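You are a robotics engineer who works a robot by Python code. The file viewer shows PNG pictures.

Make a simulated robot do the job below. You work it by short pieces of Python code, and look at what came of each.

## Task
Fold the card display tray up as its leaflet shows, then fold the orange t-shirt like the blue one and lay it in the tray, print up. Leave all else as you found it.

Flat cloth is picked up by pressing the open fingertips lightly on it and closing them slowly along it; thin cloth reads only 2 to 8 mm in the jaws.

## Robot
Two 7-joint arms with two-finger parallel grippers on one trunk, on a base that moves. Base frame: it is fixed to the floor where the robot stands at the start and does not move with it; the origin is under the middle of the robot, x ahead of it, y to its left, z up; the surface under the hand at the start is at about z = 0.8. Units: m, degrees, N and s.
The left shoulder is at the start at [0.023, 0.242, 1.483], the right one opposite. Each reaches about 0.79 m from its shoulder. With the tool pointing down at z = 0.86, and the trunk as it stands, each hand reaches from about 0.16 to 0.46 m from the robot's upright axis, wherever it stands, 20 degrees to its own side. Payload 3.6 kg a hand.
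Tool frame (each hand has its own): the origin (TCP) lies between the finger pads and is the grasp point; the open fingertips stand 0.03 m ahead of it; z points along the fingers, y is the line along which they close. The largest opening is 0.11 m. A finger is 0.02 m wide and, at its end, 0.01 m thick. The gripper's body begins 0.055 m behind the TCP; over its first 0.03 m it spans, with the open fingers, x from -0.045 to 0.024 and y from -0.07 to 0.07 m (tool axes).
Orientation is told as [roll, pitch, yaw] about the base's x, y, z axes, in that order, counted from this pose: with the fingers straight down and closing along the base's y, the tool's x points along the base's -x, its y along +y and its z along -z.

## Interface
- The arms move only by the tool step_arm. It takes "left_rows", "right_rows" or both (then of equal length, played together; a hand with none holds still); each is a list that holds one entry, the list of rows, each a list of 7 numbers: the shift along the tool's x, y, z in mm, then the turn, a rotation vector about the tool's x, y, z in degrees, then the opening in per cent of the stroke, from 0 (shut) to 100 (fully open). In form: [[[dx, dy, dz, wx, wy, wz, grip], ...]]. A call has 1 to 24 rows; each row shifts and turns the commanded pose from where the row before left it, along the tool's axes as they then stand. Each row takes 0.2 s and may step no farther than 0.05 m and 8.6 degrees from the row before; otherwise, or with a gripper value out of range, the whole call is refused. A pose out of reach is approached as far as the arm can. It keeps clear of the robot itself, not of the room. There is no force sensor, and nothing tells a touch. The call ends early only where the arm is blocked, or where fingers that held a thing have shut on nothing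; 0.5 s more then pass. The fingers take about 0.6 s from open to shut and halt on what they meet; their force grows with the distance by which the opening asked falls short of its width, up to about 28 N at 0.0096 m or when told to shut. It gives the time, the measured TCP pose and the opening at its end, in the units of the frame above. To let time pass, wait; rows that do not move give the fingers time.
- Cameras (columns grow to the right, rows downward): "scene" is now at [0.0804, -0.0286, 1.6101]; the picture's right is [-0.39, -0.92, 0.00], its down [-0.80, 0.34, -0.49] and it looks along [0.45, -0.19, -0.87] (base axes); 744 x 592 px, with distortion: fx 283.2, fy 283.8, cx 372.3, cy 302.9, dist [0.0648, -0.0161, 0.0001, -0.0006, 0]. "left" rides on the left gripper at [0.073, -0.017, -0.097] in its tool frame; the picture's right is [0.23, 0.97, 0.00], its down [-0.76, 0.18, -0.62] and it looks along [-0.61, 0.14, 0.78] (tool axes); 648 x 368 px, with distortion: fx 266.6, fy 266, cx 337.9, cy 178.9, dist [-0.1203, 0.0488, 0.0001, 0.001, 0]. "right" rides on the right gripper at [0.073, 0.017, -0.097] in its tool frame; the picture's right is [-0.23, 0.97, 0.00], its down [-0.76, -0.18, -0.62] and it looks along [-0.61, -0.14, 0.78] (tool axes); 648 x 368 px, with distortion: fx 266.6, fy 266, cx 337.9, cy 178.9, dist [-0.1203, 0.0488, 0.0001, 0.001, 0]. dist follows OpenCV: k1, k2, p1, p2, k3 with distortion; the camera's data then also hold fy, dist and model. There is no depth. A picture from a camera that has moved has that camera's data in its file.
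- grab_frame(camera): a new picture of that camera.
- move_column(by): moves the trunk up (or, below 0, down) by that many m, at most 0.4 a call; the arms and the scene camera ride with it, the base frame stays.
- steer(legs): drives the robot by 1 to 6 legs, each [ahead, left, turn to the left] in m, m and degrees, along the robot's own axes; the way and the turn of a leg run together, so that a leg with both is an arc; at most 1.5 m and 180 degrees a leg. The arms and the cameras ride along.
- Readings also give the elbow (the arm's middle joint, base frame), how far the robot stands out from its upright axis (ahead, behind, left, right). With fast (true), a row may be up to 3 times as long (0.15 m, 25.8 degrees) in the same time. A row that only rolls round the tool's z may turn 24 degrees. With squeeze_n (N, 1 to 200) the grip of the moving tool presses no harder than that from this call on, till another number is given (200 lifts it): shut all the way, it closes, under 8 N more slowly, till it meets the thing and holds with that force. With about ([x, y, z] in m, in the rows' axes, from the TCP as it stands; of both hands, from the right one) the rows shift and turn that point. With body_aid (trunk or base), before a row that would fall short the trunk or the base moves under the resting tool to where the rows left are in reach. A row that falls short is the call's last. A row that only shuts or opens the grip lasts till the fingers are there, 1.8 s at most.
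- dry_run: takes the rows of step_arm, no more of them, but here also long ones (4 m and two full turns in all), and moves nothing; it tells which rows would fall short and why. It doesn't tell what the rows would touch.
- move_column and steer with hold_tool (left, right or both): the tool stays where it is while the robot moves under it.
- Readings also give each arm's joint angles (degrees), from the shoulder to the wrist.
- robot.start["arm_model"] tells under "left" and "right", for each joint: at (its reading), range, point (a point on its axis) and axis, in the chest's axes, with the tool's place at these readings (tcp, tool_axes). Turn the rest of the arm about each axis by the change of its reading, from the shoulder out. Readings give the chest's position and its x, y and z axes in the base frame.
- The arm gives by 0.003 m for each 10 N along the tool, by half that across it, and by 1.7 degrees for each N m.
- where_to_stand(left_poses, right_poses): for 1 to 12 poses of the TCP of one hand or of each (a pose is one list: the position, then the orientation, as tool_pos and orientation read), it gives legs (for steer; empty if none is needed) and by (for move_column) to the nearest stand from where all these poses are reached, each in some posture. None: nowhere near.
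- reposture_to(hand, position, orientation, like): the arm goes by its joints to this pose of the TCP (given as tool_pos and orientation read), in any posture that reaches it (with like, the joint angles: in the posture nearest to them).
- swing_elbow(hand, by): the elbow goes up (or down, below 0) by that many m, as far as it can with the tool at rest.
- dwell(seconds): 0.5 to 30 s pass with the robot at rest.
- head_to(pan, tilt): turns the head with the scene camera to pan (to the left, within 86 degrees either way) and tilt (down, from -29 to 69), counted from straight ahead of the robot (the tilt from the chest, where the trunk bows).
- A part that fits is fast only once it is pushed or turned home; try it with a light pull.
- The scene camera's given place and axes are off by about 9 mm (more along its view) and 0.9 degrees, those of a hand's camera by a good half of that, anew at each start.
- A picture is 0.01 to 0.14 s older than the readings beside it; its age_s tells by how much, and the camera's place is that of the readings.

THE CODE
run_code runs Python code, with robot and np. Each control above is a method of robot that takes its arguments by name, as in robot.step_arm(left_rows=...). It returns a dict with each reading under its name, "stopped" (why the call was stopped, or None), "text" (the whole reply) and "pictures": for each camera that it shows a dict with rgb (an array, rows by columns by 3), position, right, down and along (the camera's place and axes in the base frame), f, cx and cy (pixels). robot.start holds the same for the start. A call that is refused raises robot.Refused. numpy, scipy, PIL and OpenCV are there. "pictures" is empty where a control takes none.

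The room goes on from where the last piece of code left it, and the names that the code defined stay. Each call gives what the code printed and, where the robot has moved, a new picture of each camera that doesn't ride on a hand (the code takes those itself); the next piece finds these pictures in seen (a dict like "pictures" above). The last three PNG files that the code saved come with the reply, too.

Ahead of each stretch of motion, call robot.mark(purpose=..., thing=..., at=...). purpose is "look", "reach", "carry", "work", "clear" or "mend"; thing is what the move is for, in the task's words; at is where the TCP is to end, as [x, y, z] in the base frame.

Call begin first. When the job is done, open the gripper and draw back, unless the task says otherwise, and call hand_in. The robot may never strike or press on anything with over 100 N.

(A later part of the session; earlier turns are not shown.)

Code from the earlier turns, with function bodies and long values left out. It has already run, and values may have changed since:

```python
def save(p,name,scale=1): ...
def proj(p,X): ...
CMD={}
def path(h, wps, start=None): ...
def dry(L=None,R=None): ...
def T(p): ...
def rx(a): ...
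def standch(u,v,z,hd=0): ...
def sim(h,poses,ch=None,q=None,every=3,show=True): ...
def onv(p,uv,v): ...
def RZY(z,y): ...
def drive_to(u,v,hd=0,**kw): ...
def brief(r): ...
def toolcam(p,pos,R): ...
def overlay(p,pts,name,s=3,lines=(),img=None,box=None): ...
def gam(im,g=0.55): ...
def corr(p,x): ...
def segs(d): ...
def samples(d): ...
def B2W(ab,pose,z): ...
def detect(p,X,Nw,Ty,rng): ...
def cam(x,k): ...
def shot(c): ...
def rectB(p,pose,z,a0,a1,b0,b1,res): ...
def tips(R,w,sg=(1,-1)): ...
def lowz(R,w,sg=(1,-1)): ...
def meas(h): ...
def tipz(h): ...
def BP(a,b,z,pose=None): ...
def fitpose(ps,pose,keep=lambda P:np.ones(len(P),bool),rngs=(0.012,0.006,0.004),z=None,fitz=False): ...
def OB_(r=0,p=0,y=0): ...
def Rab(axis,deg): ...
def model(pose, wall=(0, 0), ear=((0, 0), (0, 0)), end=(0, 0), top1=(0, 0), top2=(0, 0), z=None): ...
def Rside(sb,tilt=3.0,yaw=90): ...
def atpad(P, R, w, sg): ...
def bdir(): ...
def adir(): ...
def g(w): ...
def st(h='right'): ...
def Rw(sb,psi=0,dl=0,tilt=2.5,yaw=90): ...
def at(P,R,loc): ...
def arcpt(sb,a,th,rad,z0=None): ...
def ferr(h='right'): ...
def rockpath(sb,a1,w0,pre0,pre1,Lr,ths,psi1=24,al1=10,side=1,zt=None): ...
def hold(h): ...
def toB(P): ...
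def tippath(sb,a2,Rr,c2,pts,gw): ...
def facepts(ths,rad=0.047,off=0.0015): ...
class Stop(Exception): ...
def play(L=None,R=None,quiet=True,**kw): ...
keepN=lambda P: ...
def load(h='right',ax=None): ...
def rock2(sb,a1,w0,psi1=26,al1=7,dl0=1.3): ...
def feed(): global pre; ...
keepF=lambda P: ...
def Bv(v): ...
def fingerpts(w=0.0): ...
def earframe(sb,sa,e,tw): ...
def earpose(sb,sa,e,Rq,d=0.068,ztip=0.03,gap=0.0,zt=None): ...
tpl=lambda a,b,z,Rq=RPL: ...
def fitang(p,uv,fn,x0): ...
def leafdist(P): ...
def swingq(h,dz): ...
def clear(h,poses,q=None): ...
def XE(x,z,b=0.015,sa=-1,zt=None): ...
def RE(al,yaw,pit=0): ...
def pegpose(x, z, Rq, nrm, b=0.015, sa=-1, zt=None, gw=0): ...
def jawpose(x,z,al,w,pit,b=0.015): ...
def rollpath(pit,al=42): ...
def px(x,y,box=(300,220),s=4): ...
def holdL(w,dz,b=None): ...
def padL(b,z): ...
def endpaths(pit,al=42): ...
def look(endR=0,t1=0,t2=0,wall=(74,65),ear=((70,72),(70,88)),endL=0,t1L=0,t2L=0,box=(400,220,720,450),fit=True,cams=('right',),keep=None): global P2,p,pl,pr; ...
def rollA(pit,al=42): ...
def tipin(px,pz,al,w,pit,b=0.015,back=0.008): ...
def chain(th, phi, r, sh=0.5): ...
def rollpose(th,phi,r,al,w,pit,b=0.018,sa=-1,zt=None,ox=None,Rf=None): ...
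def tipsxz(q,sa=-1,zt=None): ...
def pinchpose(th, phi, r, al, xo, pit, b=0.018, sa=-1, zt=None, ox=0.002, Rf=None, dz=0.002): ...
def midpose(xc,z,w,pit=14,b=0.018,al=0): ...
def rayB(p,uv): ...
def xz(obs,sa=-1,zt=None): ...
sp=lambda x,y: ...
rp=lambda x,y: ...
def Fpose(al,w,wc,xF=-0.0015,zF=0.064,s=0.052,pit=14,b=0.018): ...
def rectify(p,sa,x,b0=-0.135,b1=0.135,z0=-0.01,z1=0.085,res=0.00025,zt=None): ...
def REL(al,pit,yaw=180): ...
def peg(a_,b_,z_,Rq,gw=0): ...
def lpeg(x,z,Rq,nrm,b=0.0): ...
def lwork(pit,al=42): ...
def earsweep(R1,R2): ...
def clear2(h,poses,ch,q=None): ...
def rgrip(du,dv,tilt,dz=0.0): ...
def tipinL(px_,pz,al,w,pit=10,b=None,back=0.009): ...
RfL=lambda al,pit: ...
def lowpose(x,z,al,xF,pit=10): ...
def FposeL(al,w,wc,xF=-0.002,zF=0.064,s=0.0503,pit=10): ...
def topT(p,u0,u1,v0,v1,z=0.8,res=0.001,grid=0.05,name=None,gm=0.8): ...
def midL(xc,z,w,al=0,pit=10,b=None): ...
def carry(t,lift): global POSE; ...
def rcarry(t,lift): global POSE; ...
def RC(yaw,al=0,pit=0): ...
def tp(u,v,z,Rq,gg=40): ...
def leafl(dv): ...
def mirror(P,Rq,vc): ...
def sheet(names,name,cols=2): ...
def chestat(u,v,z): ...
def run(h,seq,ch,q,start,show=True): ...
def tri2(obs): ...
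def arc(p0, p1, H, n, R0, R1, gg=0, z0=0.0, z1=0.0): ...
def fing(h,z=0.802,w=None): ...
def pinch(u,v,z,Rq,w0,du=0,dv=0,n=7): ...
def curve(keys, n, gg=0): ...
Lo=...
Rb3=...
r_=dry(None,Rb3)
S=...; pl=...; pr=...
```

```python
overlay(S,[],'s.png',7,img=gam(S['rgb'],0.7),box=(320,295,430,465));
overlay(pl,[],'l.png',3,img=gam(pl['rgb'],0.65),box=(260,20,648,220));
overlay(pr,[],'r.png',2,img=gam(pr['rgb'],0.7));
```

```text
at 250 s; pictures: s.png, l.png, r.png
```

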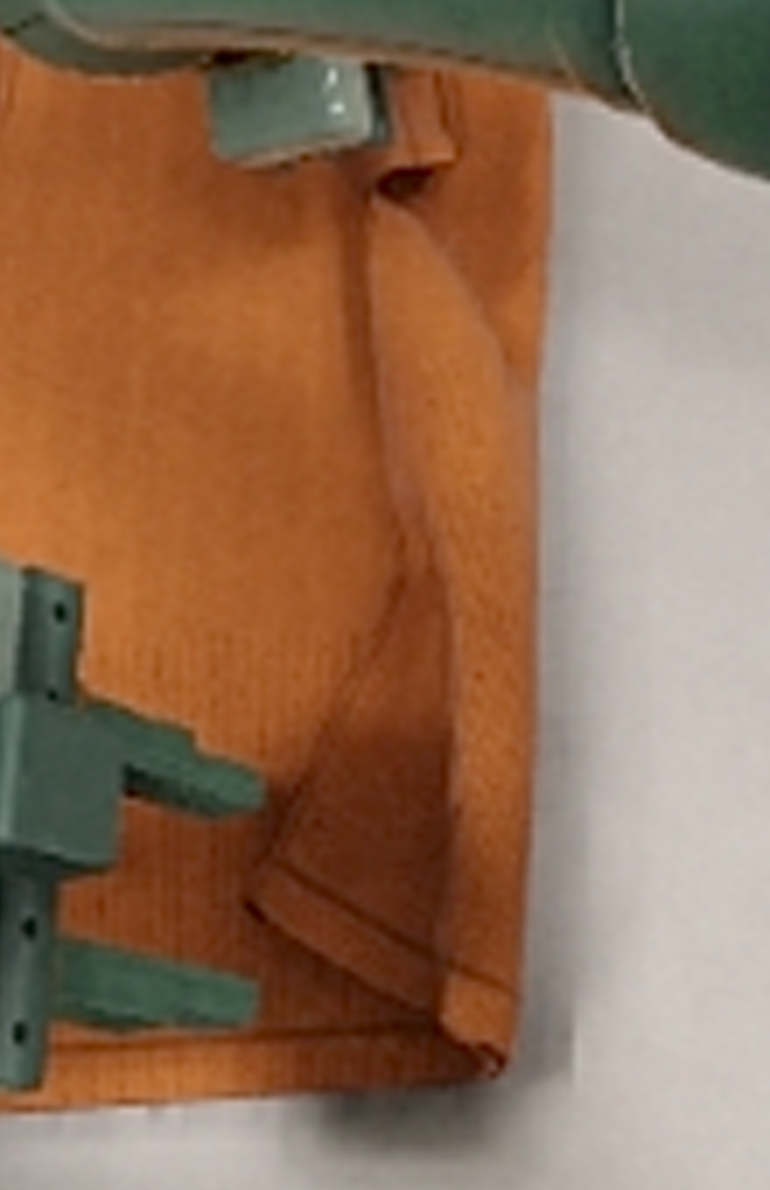

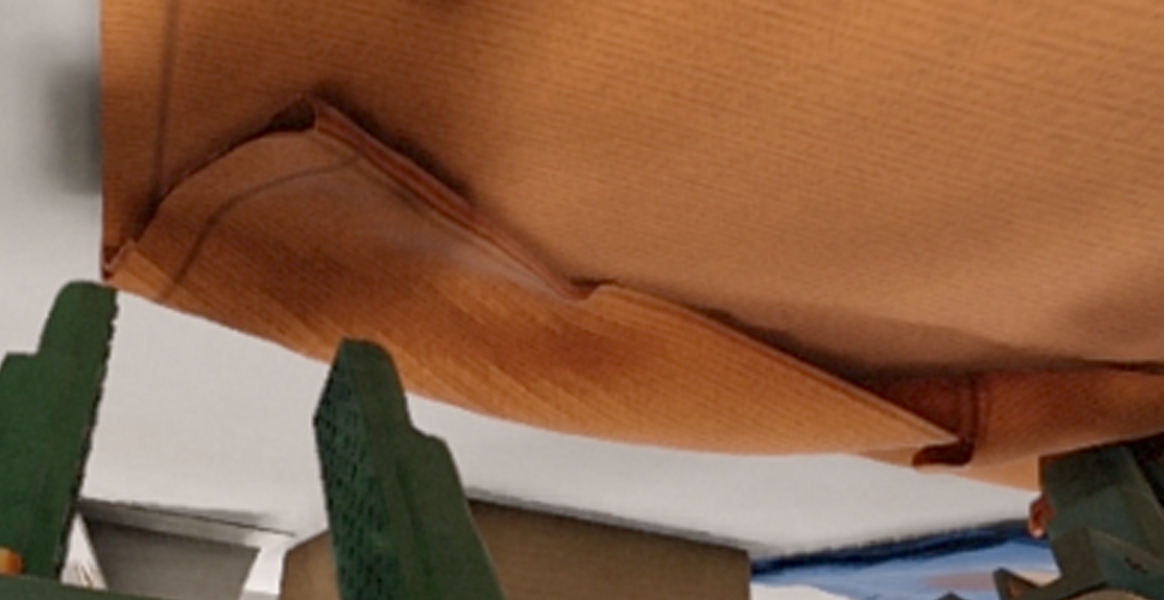

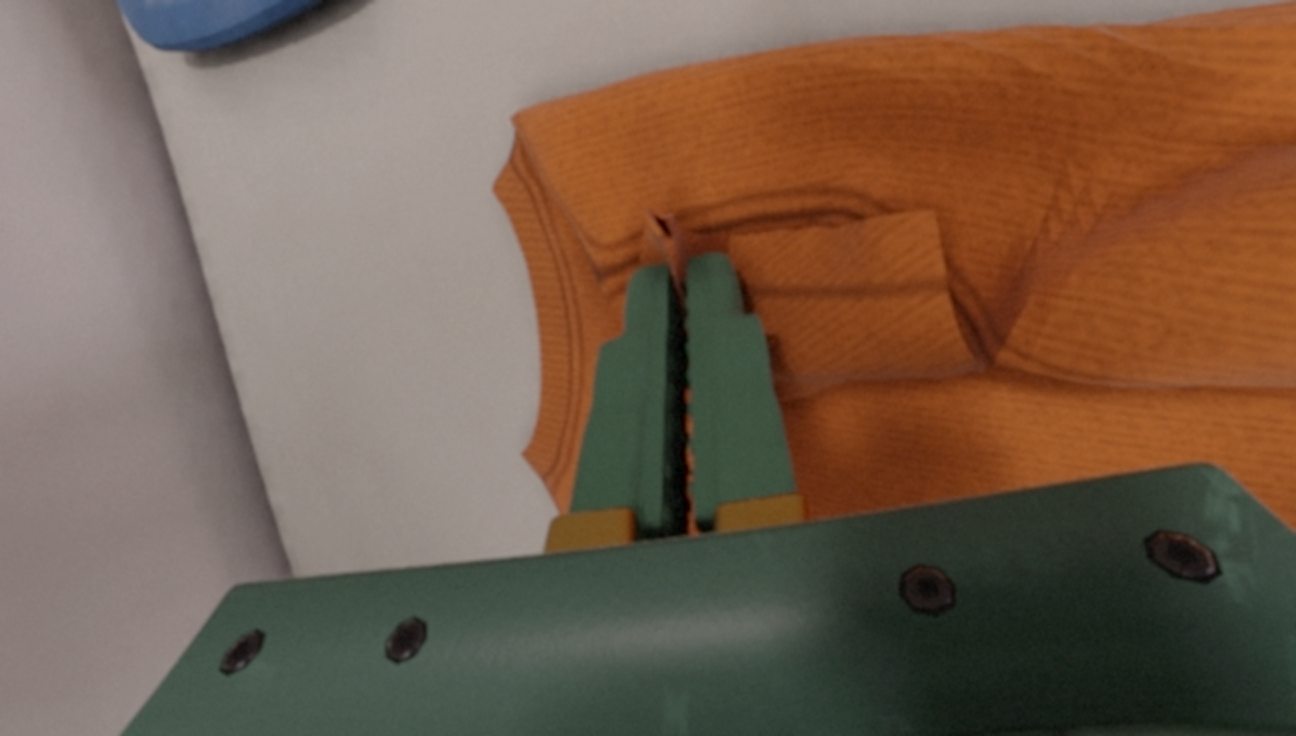

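```python
def tpl(u,v,zl,Rq,w):
    p_,R_,g_=tp(u,v,0.8,Rq,g(w)); p_=p_.copy(); p_[2]=zl-lowz(Rq,w); return (p_,Rq,g_)
def curvel(keys,n):
    from scipy.interpolate import PchipInterpolator
    K=np.array(keys,float); f=PchipInterpolator(np.linspace(0,1,len(K)),K)
    return [tpl(*x[:3],RC(*x[3:6]),x[6]) for x in f(np.linspace(0,1,n+1)[1:])]
print(tipz('right'))
Ro=curvel([(0.396,0.916,0.818,90,-24,24,0.003),(0.392,0.913,0.814,90,-17,23,0.013),(0.389,0.913,0.810,90,-9,22,0.024),(0.387,0.935,0.808,90,0,22,0.024),(0.385,0.97,0.808,90,6,22,0.024),(0.383,1.005,0.810,90,10,22,0.024),(0.36,1.015,0.85,90,14,20,0.028),(0.32,0.98,0.91,90,16,14,0.034)],15)
r_=dry(None,Ro); sim('right',Ro,every=4)
if 'every row is in reach' in r_['text']:
    robot.mark(purpose='work',thing='orange t-shirt: let go of the right sleeve and smooth its cuff',at=Ro[-1][0].tolist())
    r=play(None,Ro,quiet=False)
    pl=shot('left'); pr=shot('right'); S=shot('scene')
    overlay(pl,[],'l.png',3,img=gam(pl['rgb'],0.65),box=(260,20,648,220)); overlay(pr,[],'r.png',2,img=gam(pr['rgb'],0.7)); im=topT(S,-0.02,0.56,0.7,1.25,z=0.803,res=0.0006,name='t.png')
```

```text
[np.float64(0.8192), np.float64(0.823)]
every row is in reach
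0 [0.382 0.924 0.849] q [  69  -13 -115   41   78  -82    4] err 0.0000 elb [0.16 0.78 1.16] wr [0.31 0.99 1.01]
4 [0.377 0.92  0.845] q [  71   -1 -111   57   74  -70    6] err 0.0000 elb [0.17 0.72 1.16] wr [0.31 0.94 1.02]
8 [0.373 0.974 0.844] q [  69   -3 -107   54   70  -59    4] err 0.0000 elb [0.17 0.73 1.15] wr [0.3  0.95 1.02]
12 [0.348 1.008 0.89 ] q [  72    0 -103   67   71  -61   11] err 0.0000 elb [0.18 0.72 1.17] wr [0.28 0.96 1.06]
14 [0.313 0.972 0.946] q [  78   12 -101   88   81  -68   16] err 0.0000 elb [0.19 0.65 1.2 ] wr [0.27 0.92 1.12]
stopped: None t 253.8 chest [-0.129  0.927  1.293]
  left [0.0812 0.9792 0.898 ] [  0.2 -38.1 -90.1] w 0.0404 err mm [ 1.2  0.7 -0.6] deg 0.2 elb [0.07 1.37 1.13] q [  54   46 -103  128   52  -46   14]
  right [0.3127 0.9725 0.9463] [-14.4 -16.1  90.2] w 0.0335 err mm [-0.   0.5 -0. ] deg 0.4 elb [0.19 0.66 1.22] q [  81   11 -105   88   81  -65   17]
at 254 s; pictures: scene, l.png, r.png, t.png
```

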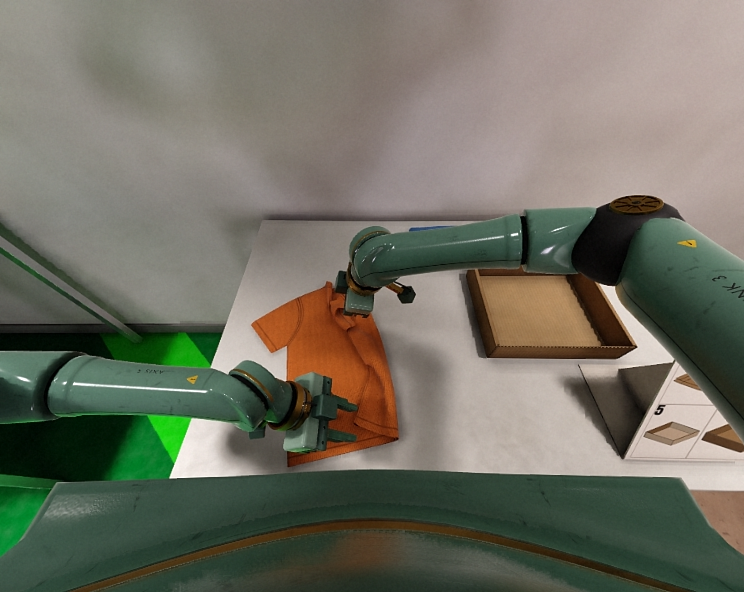

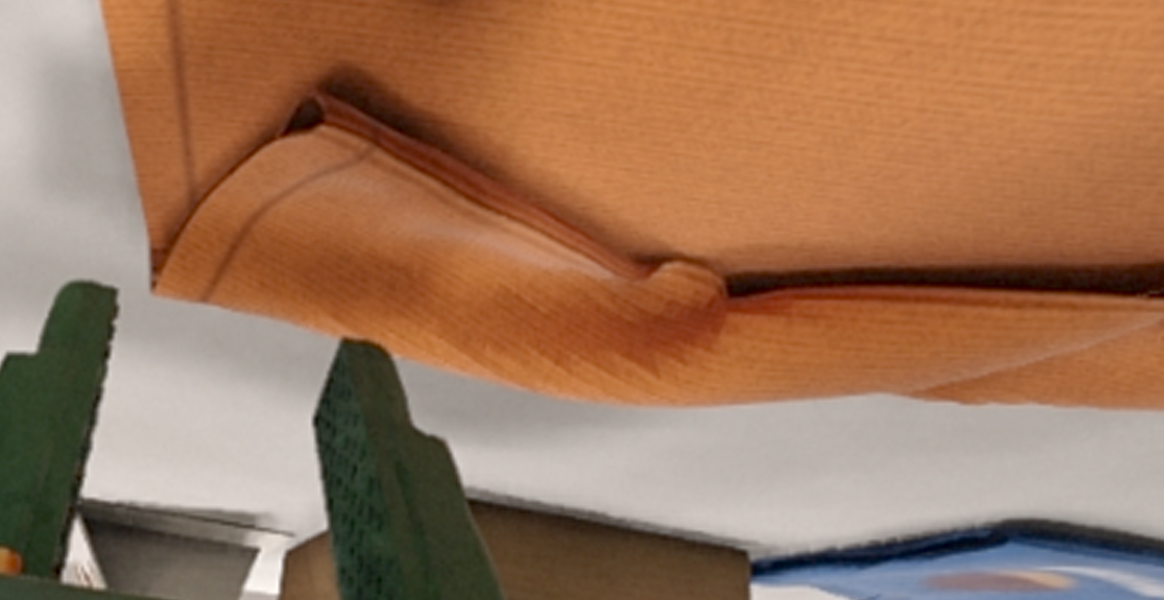

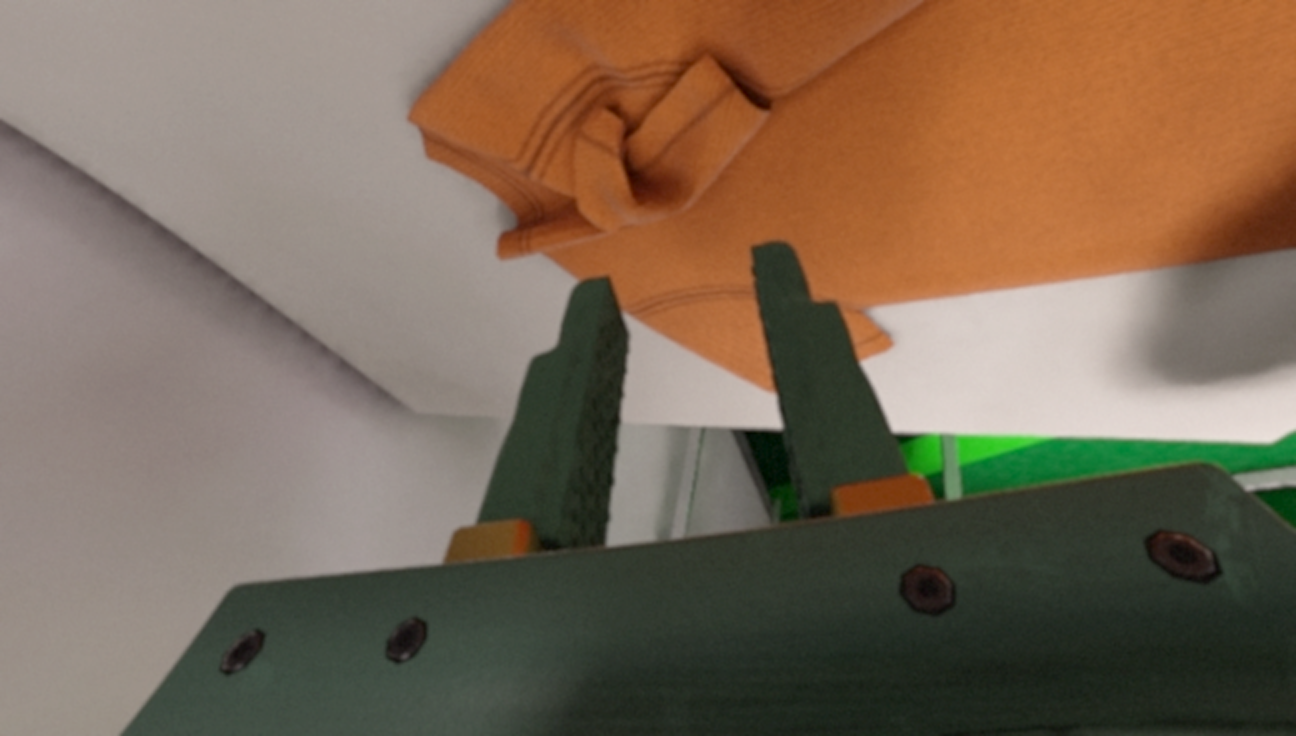

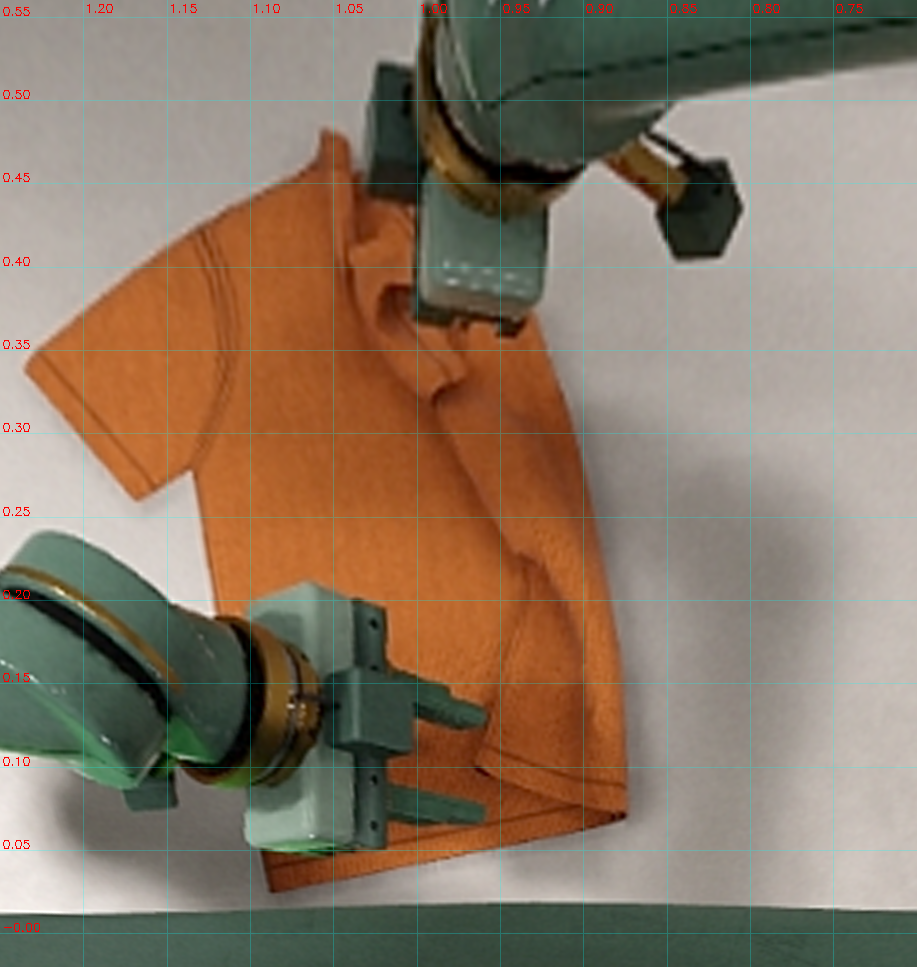

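```python
SB,LB,RB_=S,pl,pr
bs=(300,270,400,360); br=(190,0,430,160); bl=(290,30,530,170)
overlay(SB,[],'s.png',10,img=gam(SB['rgb'],0.7),box=bs);
overlay(RB_,[],'r.png',5,img=gam(RB_['rgb'],0.7),box=br);
overlay(SB,[],'s2.png',10,img=gam(SB['rgb'],0.7),box=(330,370,410,460));
```

```text
at 254 s; pictures: s.png, r.png, s2.png
```

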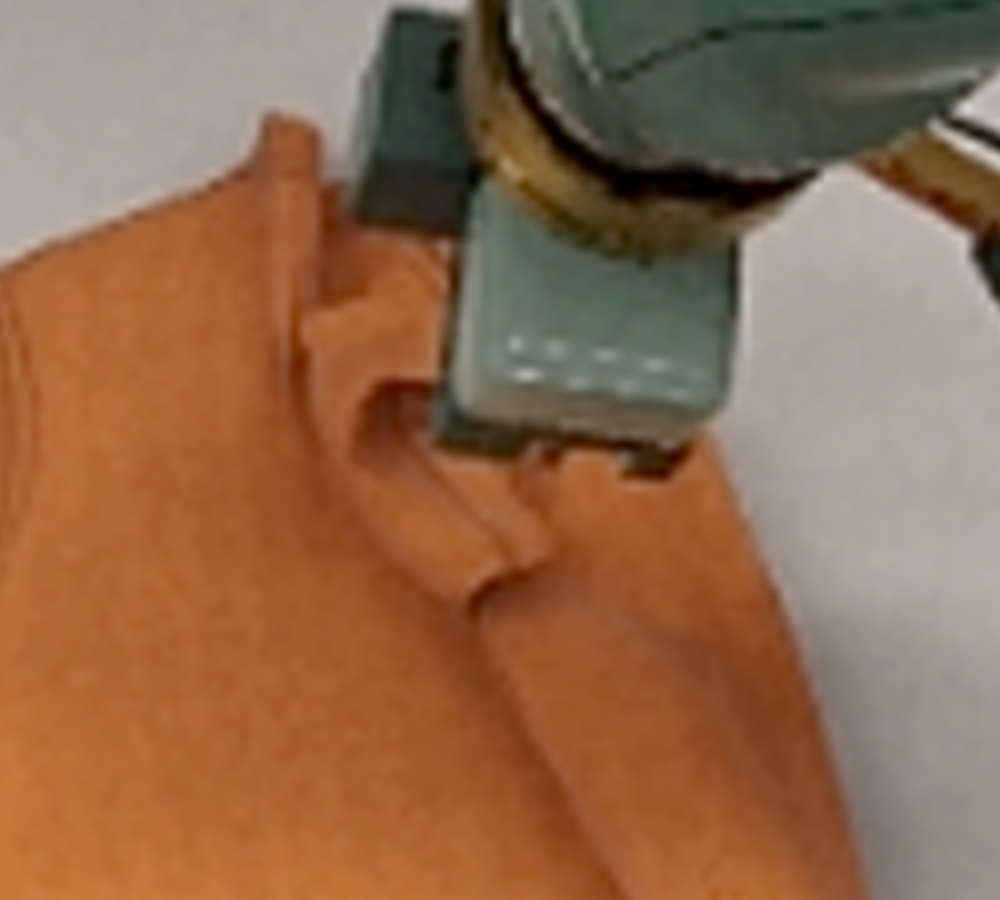

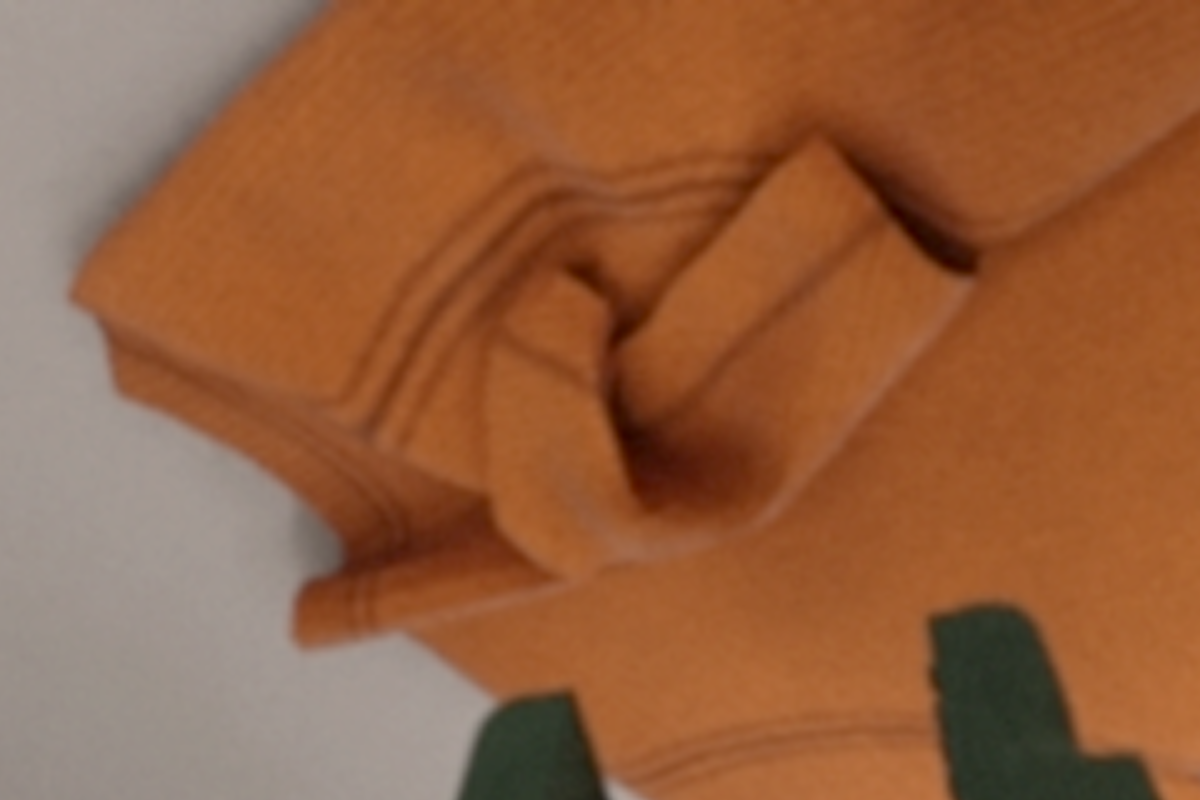

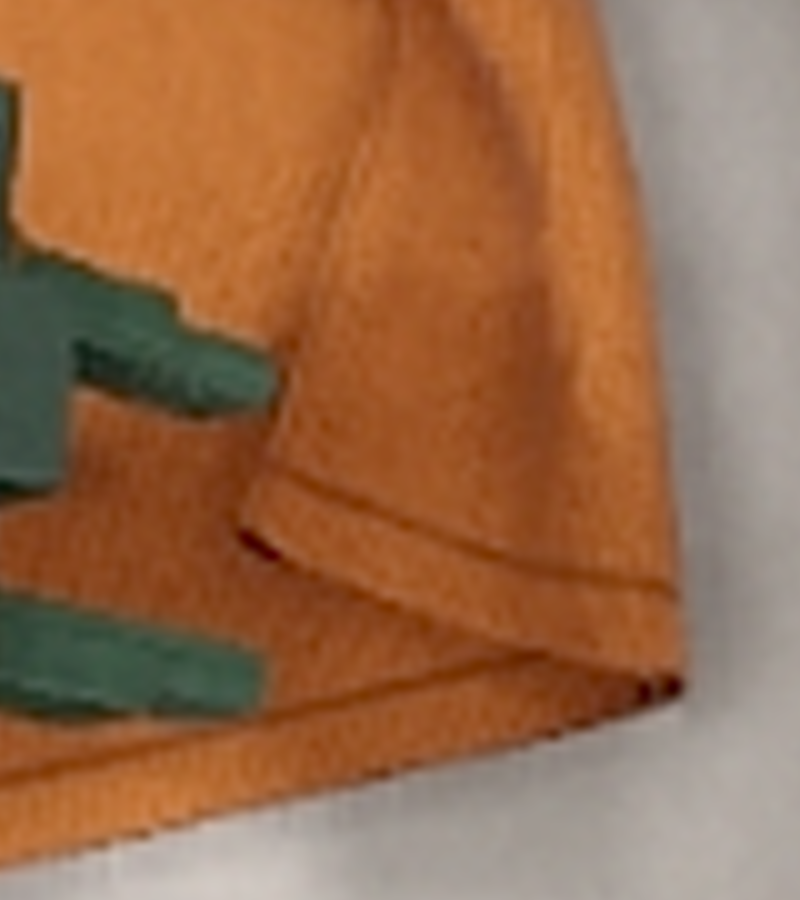

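```python
def P_(x,y,box,s): return [box[0]+(x+0.5)/s-0.5, box[1]+(y+0.5)/s-0.5]
for nm,a,b in [('cuff low corner',(548,552),(820,135)),('cuff bend near',(470,600),(978,275)),('fin left',(303,325),(585,580)),('collar pleat',(268,118),(295,640)),('dimple',(385,420),(650,450)),('stitch end',(512,568),(885,215))]:
    X=tri2([(SB,P_(*a,bs,10)),(RB_,P_(*b,br,5))]); print(nm,np.round(T(X),4),np.round(proj(SB,X)-P_(*a,bs,10),1),np.round(proj(RB_,X)-P_(*b,br,5),1))
b2=(330,370,410,460); bl=(260,20,648,220)
for nm,a,b in [('hem corner',(240,530),(322,122)),('stitch',(272,468),(375,147)),('fold end',(684,688),(155,290)),('stitch at fold',(678,595),(203,300))]:
    X=tri2([(SB,P_(*a,b2,10)),(LB,P_(*b,bl,3))]); print(nm,np.round(T(X),4),np.round(proj(SB,X)-P_(*a,b2,10),1),np.round(proj(LB,X)-P_(*b,bl,3),1))
topT(RB_,0.25,0.55,0.88,1.15,z=0.818,res=0.0004,grid=0.02,name='t.png'); 
overlay(LB,[],'l.png',6,img=gam(LB['rgb'],0.6),box=(290,30,470,160));
```

```text
cuff low corner [0.3264 0.9703 0.8185] [[0. 0.]] [[-0.1  0.1]]
cuff bend near [0.3062 0.9882 0.83  ] [[-0. -0.]] [[ 0.1 -0.2]]
fin left [0.3848 1.0347 0.8338] [[0.  0.3]] [[-0.7  0.5]]
collar pleat [0.4642 1.0523 0.8228] [[ 0. -0.]] [[ 0.1 -0. ]]
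dimple [0.3643 1.0136 0.8247] [[-0.2 -0.7]] [[ 1.6 -1.3]]
stitch end [0.3177 0.9788 0.8264] [[-0.1 -0.2]] [[ 0.5 -0.6]]
hem corner [0.0958 0.9639 0.8202] [[0.  0.4]] [[1.1 0.5]]
stitch [0.1088 0.9579 0.818 ] [[0. 0.]] [[0.1 0. ]]
fold end [0.0684 0.8758 0.8209] [[ 0.  -0.5]] [[-0.9 -0.4]]
stitch at fold [0.0841 0.8761 0.8213] [[-0.  -0.1]] [[-0.1 -0. ]]
at 254 s; pictures: t.png, l.png
```

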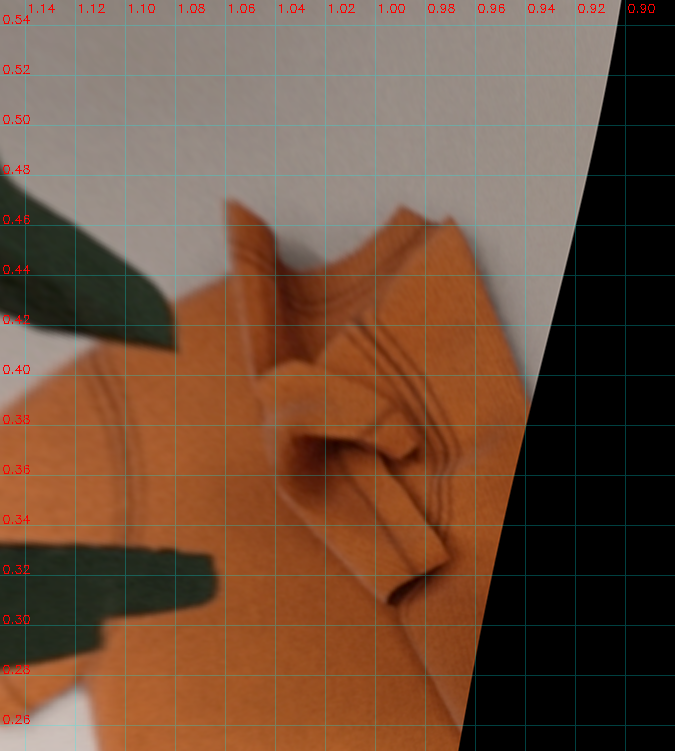

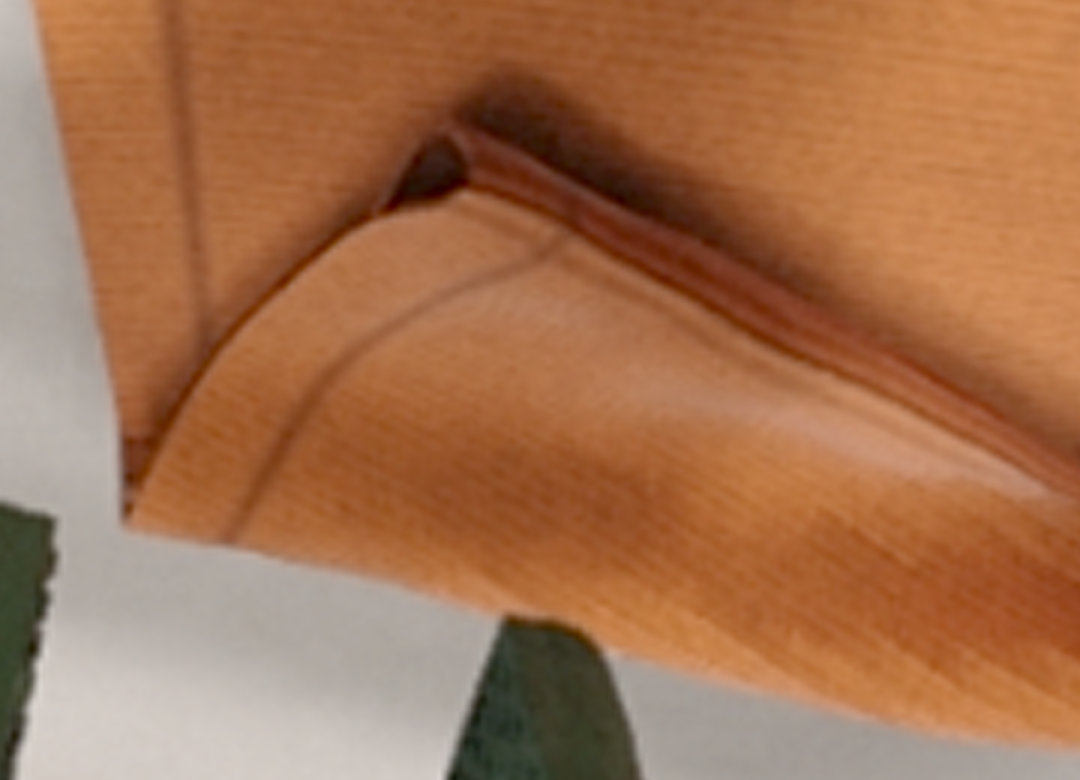

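```python
RRm=RC(90,16,15); RLm=RC(-20,0,0)
Lm=curve([(0.08,0.96,0.875,-90,-38,0,0.040),(0.092,0.957,0.874,-58,-19,0,0.037),(0.109,0.954,0.842,-20,0,0,0.034)],11)
Rm=curve([(0.32,0.98,0.915,90,16,14,0.034),(0.365,1.002,0.888,90,16,15,0.036),(0.386,1.012,0.852,90,16,15,0.038)],11)
print(len(path('left',[Lm[0]])),np.round(T(CMD['right'][0]+CMD['right'][1]@[0,0,0.03]),3))
Lu=curve([(0.105,0.942,0.8075,-20,0,0),(0.095,0.92,0.845,-16,0,0),(0.085,0.865,0.868,-10,0,0),(0.076,0.82,0.845,-3,0,0),(0.072,0.795,0.818,3,0,0)],12)
Ru=curve([(0.386,1.012,0.816,90,16,15),(0.388,0.985,0.885,90,16,12),(0.39,0.90,0.925,90,14,8),(0.389,0.80,0.88,90,8,3),(0.388,0.722,0.82,90,0,0)],12)
r_=dry(Lm+Lu,Rm+Ru); q,_=sim('left',Lm+Lu,every=5); q,_=sim('right',Rm+Ru,every=5)
if 'every row is in reach' in r_['text']:
    robot.mark(purpose='mend',thing='orange t-shirt: right cuff and right hem corner',at=Rm[-1][0].tolist())
    r=play(Lm,Rm,quiet=False)
    pl=shot('left'); pr=shot('right'); S=shot('scene')
    overlay(pl,[],'l.png',2,lines=fing('left',0.812),img=gam(pl['rgb'],0.7)); overlay(pr,[],'r.png',2,lines=fing('right',0.82),img=gam(pr['rgb'],0.7));
```

```text
1 [0.32  0.98  0.918]
every row is in reach
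0 [0.082 0.976 0.9  ] q [  54   44 -102  128   54  -53   22] err 0.0000 elb [0.07 1.36 1.13] wr [0.08 1.08 1.06]
5 [0.093 0.966 0.902] q [ 56  32 -98 126  69 -83  67] err 0.0000 elb [0.11 1.31 1.12] wr [0.09 1.02 1.08]
10 [0.109 0.954 0.872] q [  57   18 -100  112   82 -103  111] err 0.0000 elb [0.13 1.24 1.11] wr [0.11 0.95 1.06]
15 [0.088 0.884 0.894] q [  58    5 -100  107   87 -109  128] err 0.0000 elb [0.14 1.17 1.1 ] wr [0.09 0.88 1.08]
20 [0.074 0.81  0.866] q [  52   -9  -99   89   83 -107  135] err 0.0000 elb [0.11 1.1  1.08] wr [0.07 0.81 1.06]
22 [0.072 0.795 0.848] q [  48  -11  -99   83   79 -105  135] err 0.0000 elb [0.1  1.08 1.07] wr [0.07 0.79 1.04]
0 [0.323 0.977 0.939] q [  80    9 -105   84   82  -64   14] err 0.0000 elb [0.19 0.67 1.21] wr [0.28 0.93 1.12]
5 [0.36  0.995 0.913] q [  76    2 -103   67   83  -60    2] err 0.0000 elb [0.19 0.7  1.19] wr [0.31 0.94 1.09]
10 [0.378 1.004 0.88 ] q [  71   -3 -101   52   84  -56   -8] err 0.0000 elb [0.17 0.73 1.17] wr [0.33 0.95 1.06]
15 [0.385 0.925 0.947] q [ 78  12 -97  70  96 -68 -10] err 0.0000 elb [0.19 0.65 1.21] wr [0.35 0.88 1.13]
20 [0.388 0.769 0.892] q [ 74  24 -97  65 104 -75 -26] err 0.0000 elb [0.17 0.59 1.19] wr [0.38 0.75 1.08]
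22 [0.388 0.722 0.85 ] q [ 71  23 -98  56 102 -75 -32] err 0.0000 elb [0.16 0.59 1.17] wr [0.39 0.72 1.04]
stopped: None t 256.3 chest [-0.129  0.927  1.293]
  left [0.1109 0.9549 0.8723] [  0.3   0.  -19.9] w 0.0345 err mm [1.9 0.9 0.3] deg 0.3 elb [0.14 1.24 1.11] q [  59   18 -102  112   82 -101  111]
  right [0.3781 1.0043 0.8798] [-15.  -15.9  90.2] w 0.0365 err mm [-0.1  0.3 -0.1] deg 0.2 elb [0.18 0.73 1.17] q [  71   -4 -102   53   85  -56   -8]
at 256 s; pictures: scene, l.png, r.png
```

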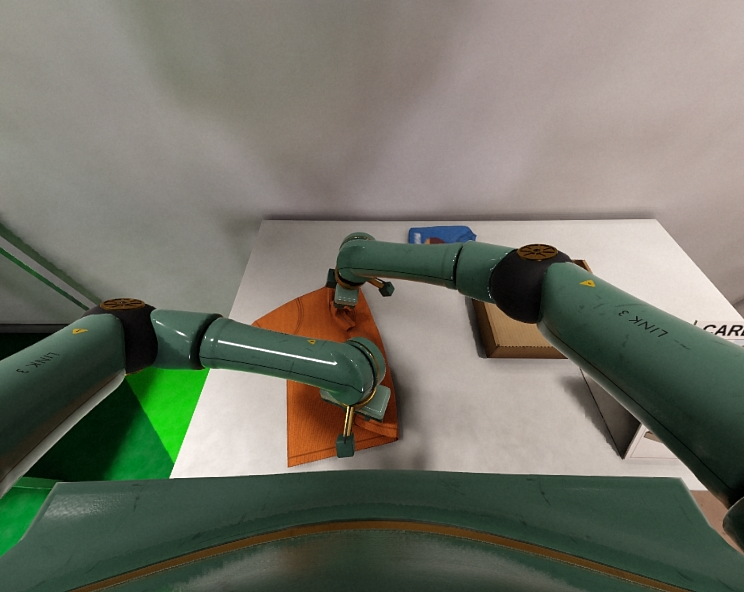

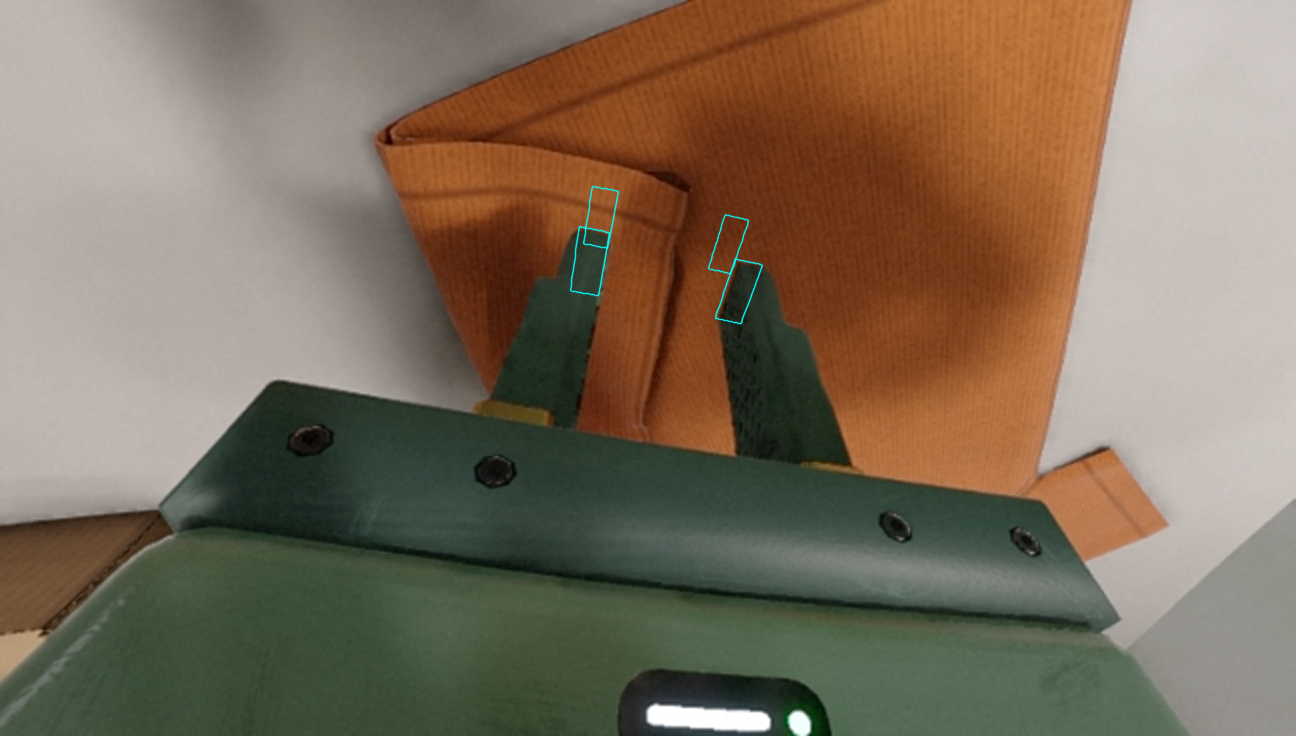

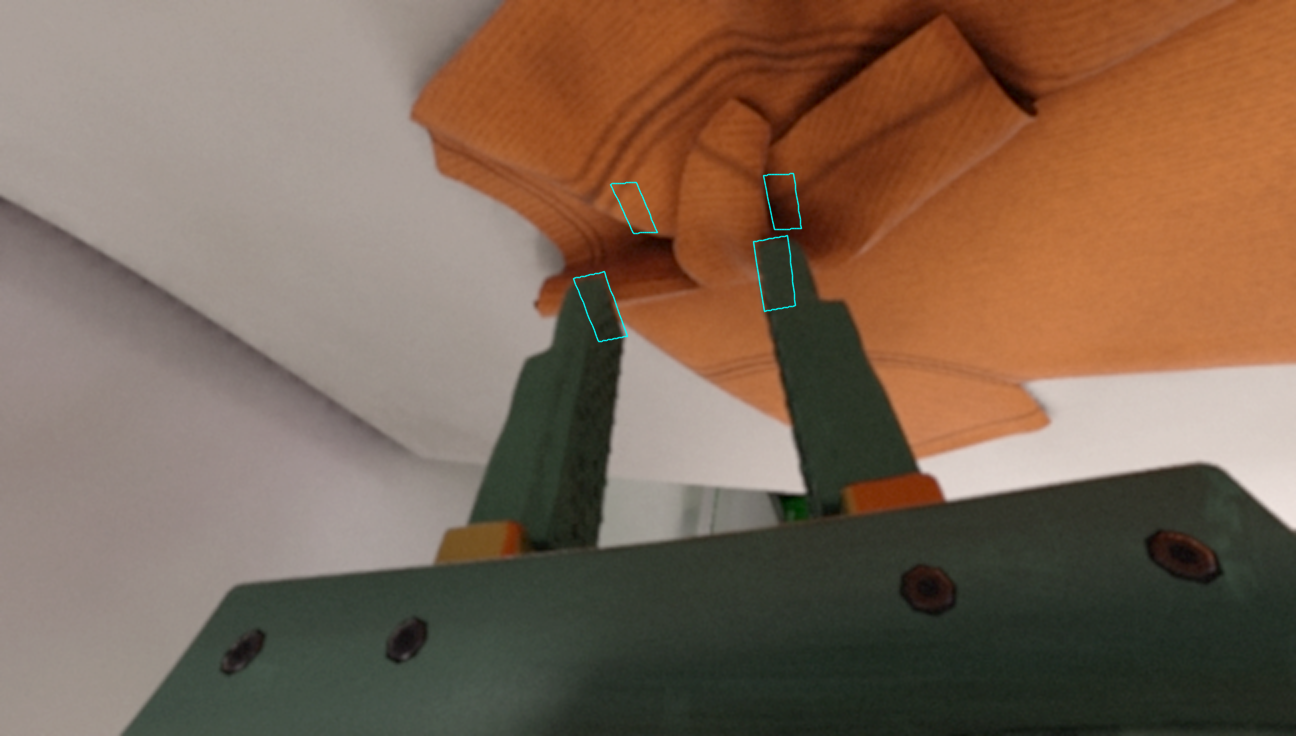

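```python
Rd=path('right',[(*tp(0.3825,1.011,0.820,RRm,g(0.038)),3)])+pinch(0.3825,1.011,0.819,RRm,0.038,n=6)
Ld=path('left',[(*tp(0.110,0.953,0.8085,RLm,g(0.034)),3)])+pinch(0.110,0.953,0.8085,RLm,0.034,du=-0.004,dv=-0.011,n=6)
robot.mark(purpose='mend',thing='orange t-shirt: pinch right cuff and right hem corner',at=Rd[-1][0].tolist())
r=play(Ld,Rd); st('right'); st('left')
pl=shot('left'); pr=shot('right'); S=shot('scene')
overlay(pl,[],'l.png',2,img=gam(pl['rgb'],0.7)); overlay(pr,[],'r.png',2,img=gam(pr['rgb'],0.7));
```

```text
w 0.0026 err [-0.4  0.8 -0.5] tip [np.float64(0.8137), np.float64(0.8161)] rot [-0.1  0.2 -0.2] t 258.4
w 0.0022 err [ 1.6  0.4 -0.3] tip [np.float64(0.8082), np.float64(0.8082)] rot [-0.1  0.  -0.1] t 258.4
at 258 s; pictures: scene, l.png, r.png
```

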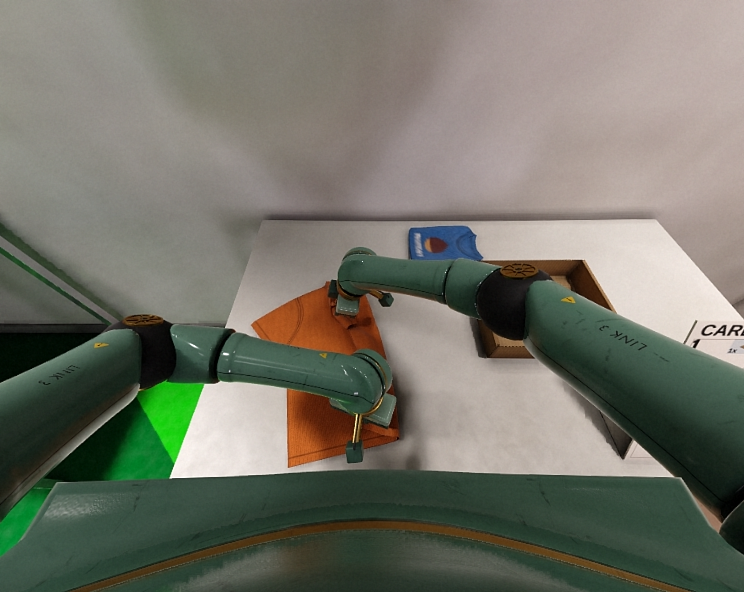

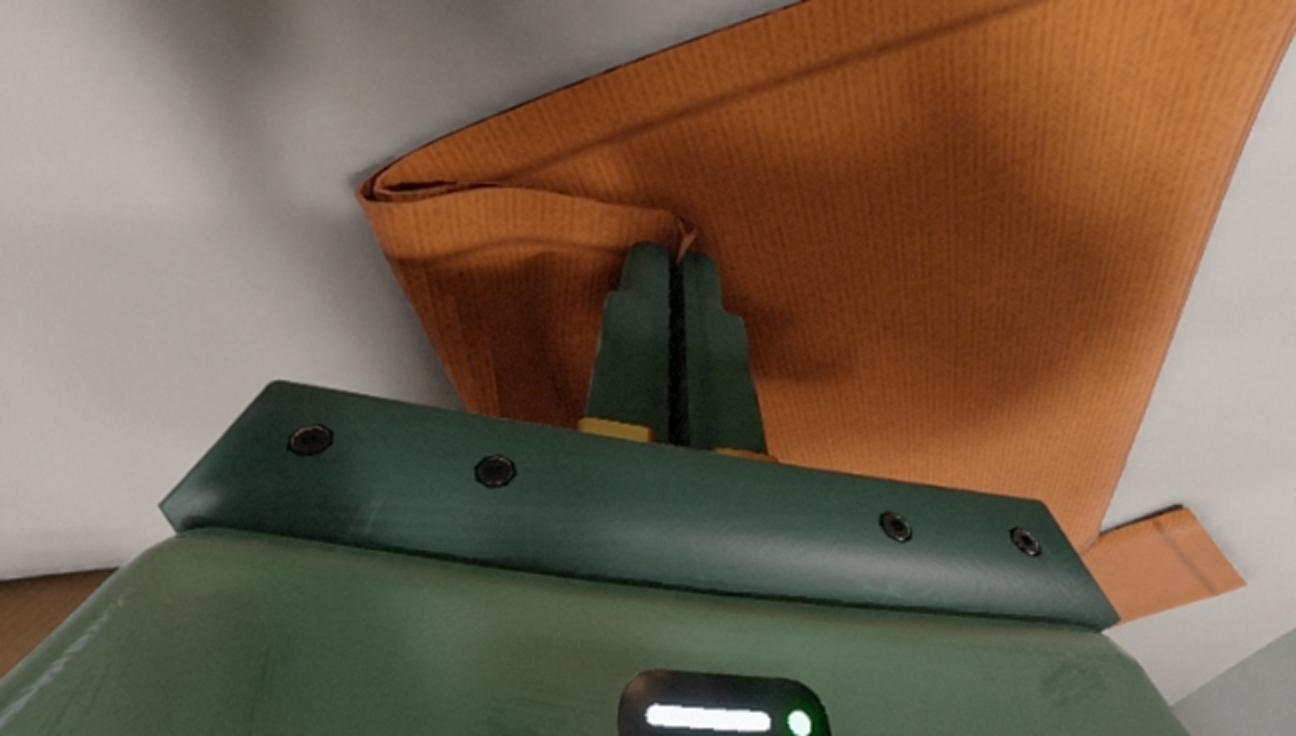

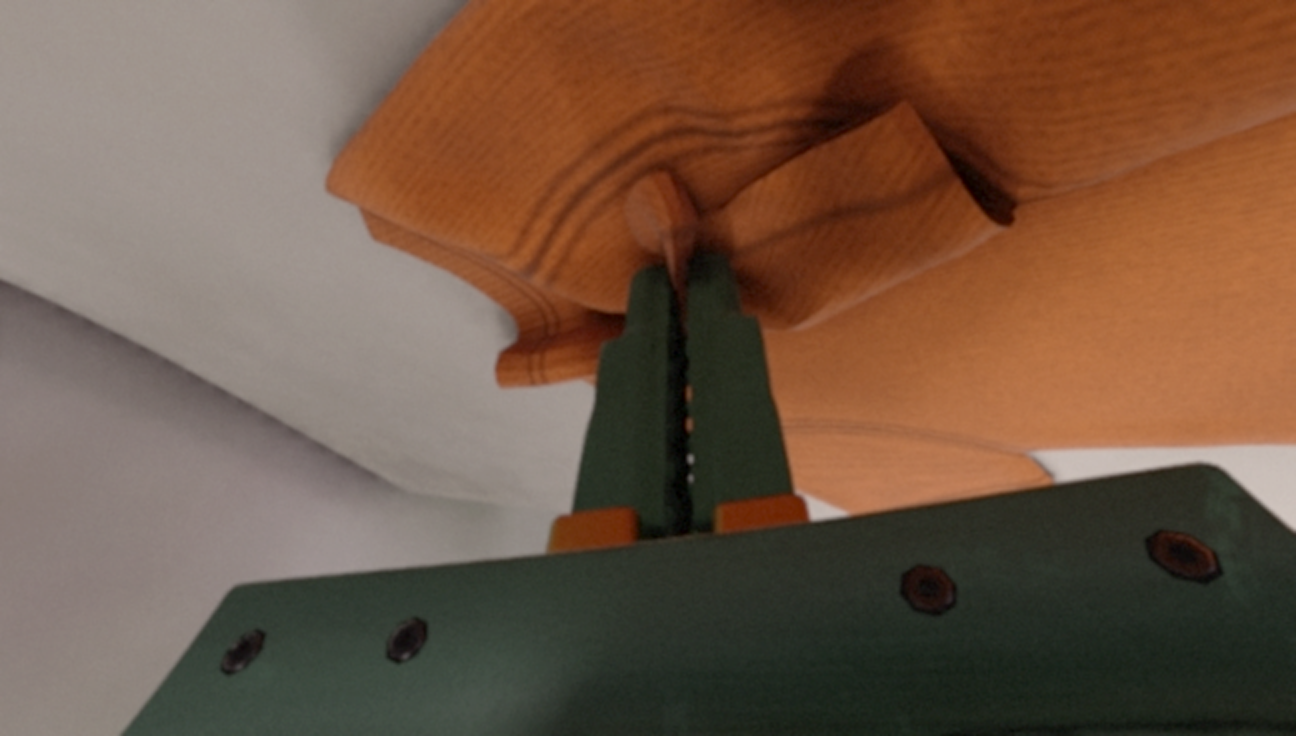

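```python
Lu=curve([(0.106,0.942,0.8085,-20,0,0),(0.096,0.92,0.845,-16,0,0),(0.085,0.868,0.866,-10,0,0),(0.075,0.825,0.845,-3,0,0),(0.068,0.795,0.816,3,0,0)],13)
Ru=curve([(0.3825,1.011,0.819,90,16,15),(0.386,0.975,0.885,90,16,12),(0.388,0.89,0.915,90,14,8),(0.388,0.80,0.872,90,8,3),(0.388,0.728,0.818,90,0,0)],13)
robot.mark(purpose='mend',thing='orange t-shirt: open the right flap and draw the shirt straight',at=Ru[-1][0].tolist())
r=play(Lu,Ru,quiet=False)
pl=shot('left'); pr=shot('right'); S=shot('scene')
overlay(pl,[],'l.png',1.5,img=gam(pl['rgb'],0.7)); overlay(pr,[],'r.png',1.5,img=gam(pr['rgb'],0.7)); im=topT(S,-0.02,0.56,0.6,1.3,z=0.803,res=0.0007,name='t.png')
```

```text
stopped: None t 261.5 chest [-0.129  0.927  1.292]
  left [0.0694 0.7948 0.846 ] [0.1 0.1 3. ] w 0.0021 err mm [ 1.4 -0.2  0. ] deg 0.1 elb [0.11 1.08 1.09] q [  52  -12 -103   83   81 -101  136]
  right [0.3873 0.7283 0.8478] [ 0.  -0.1 90.1] w 0.0026 err mm [-0.7  0.3 -0.2] deg 0.1 elb [0.17 0.6  1.17] q [  72   22 -101   56  104  -74  -32]
at 261 s; pictures: scene, l.png, r.png, t.png
```

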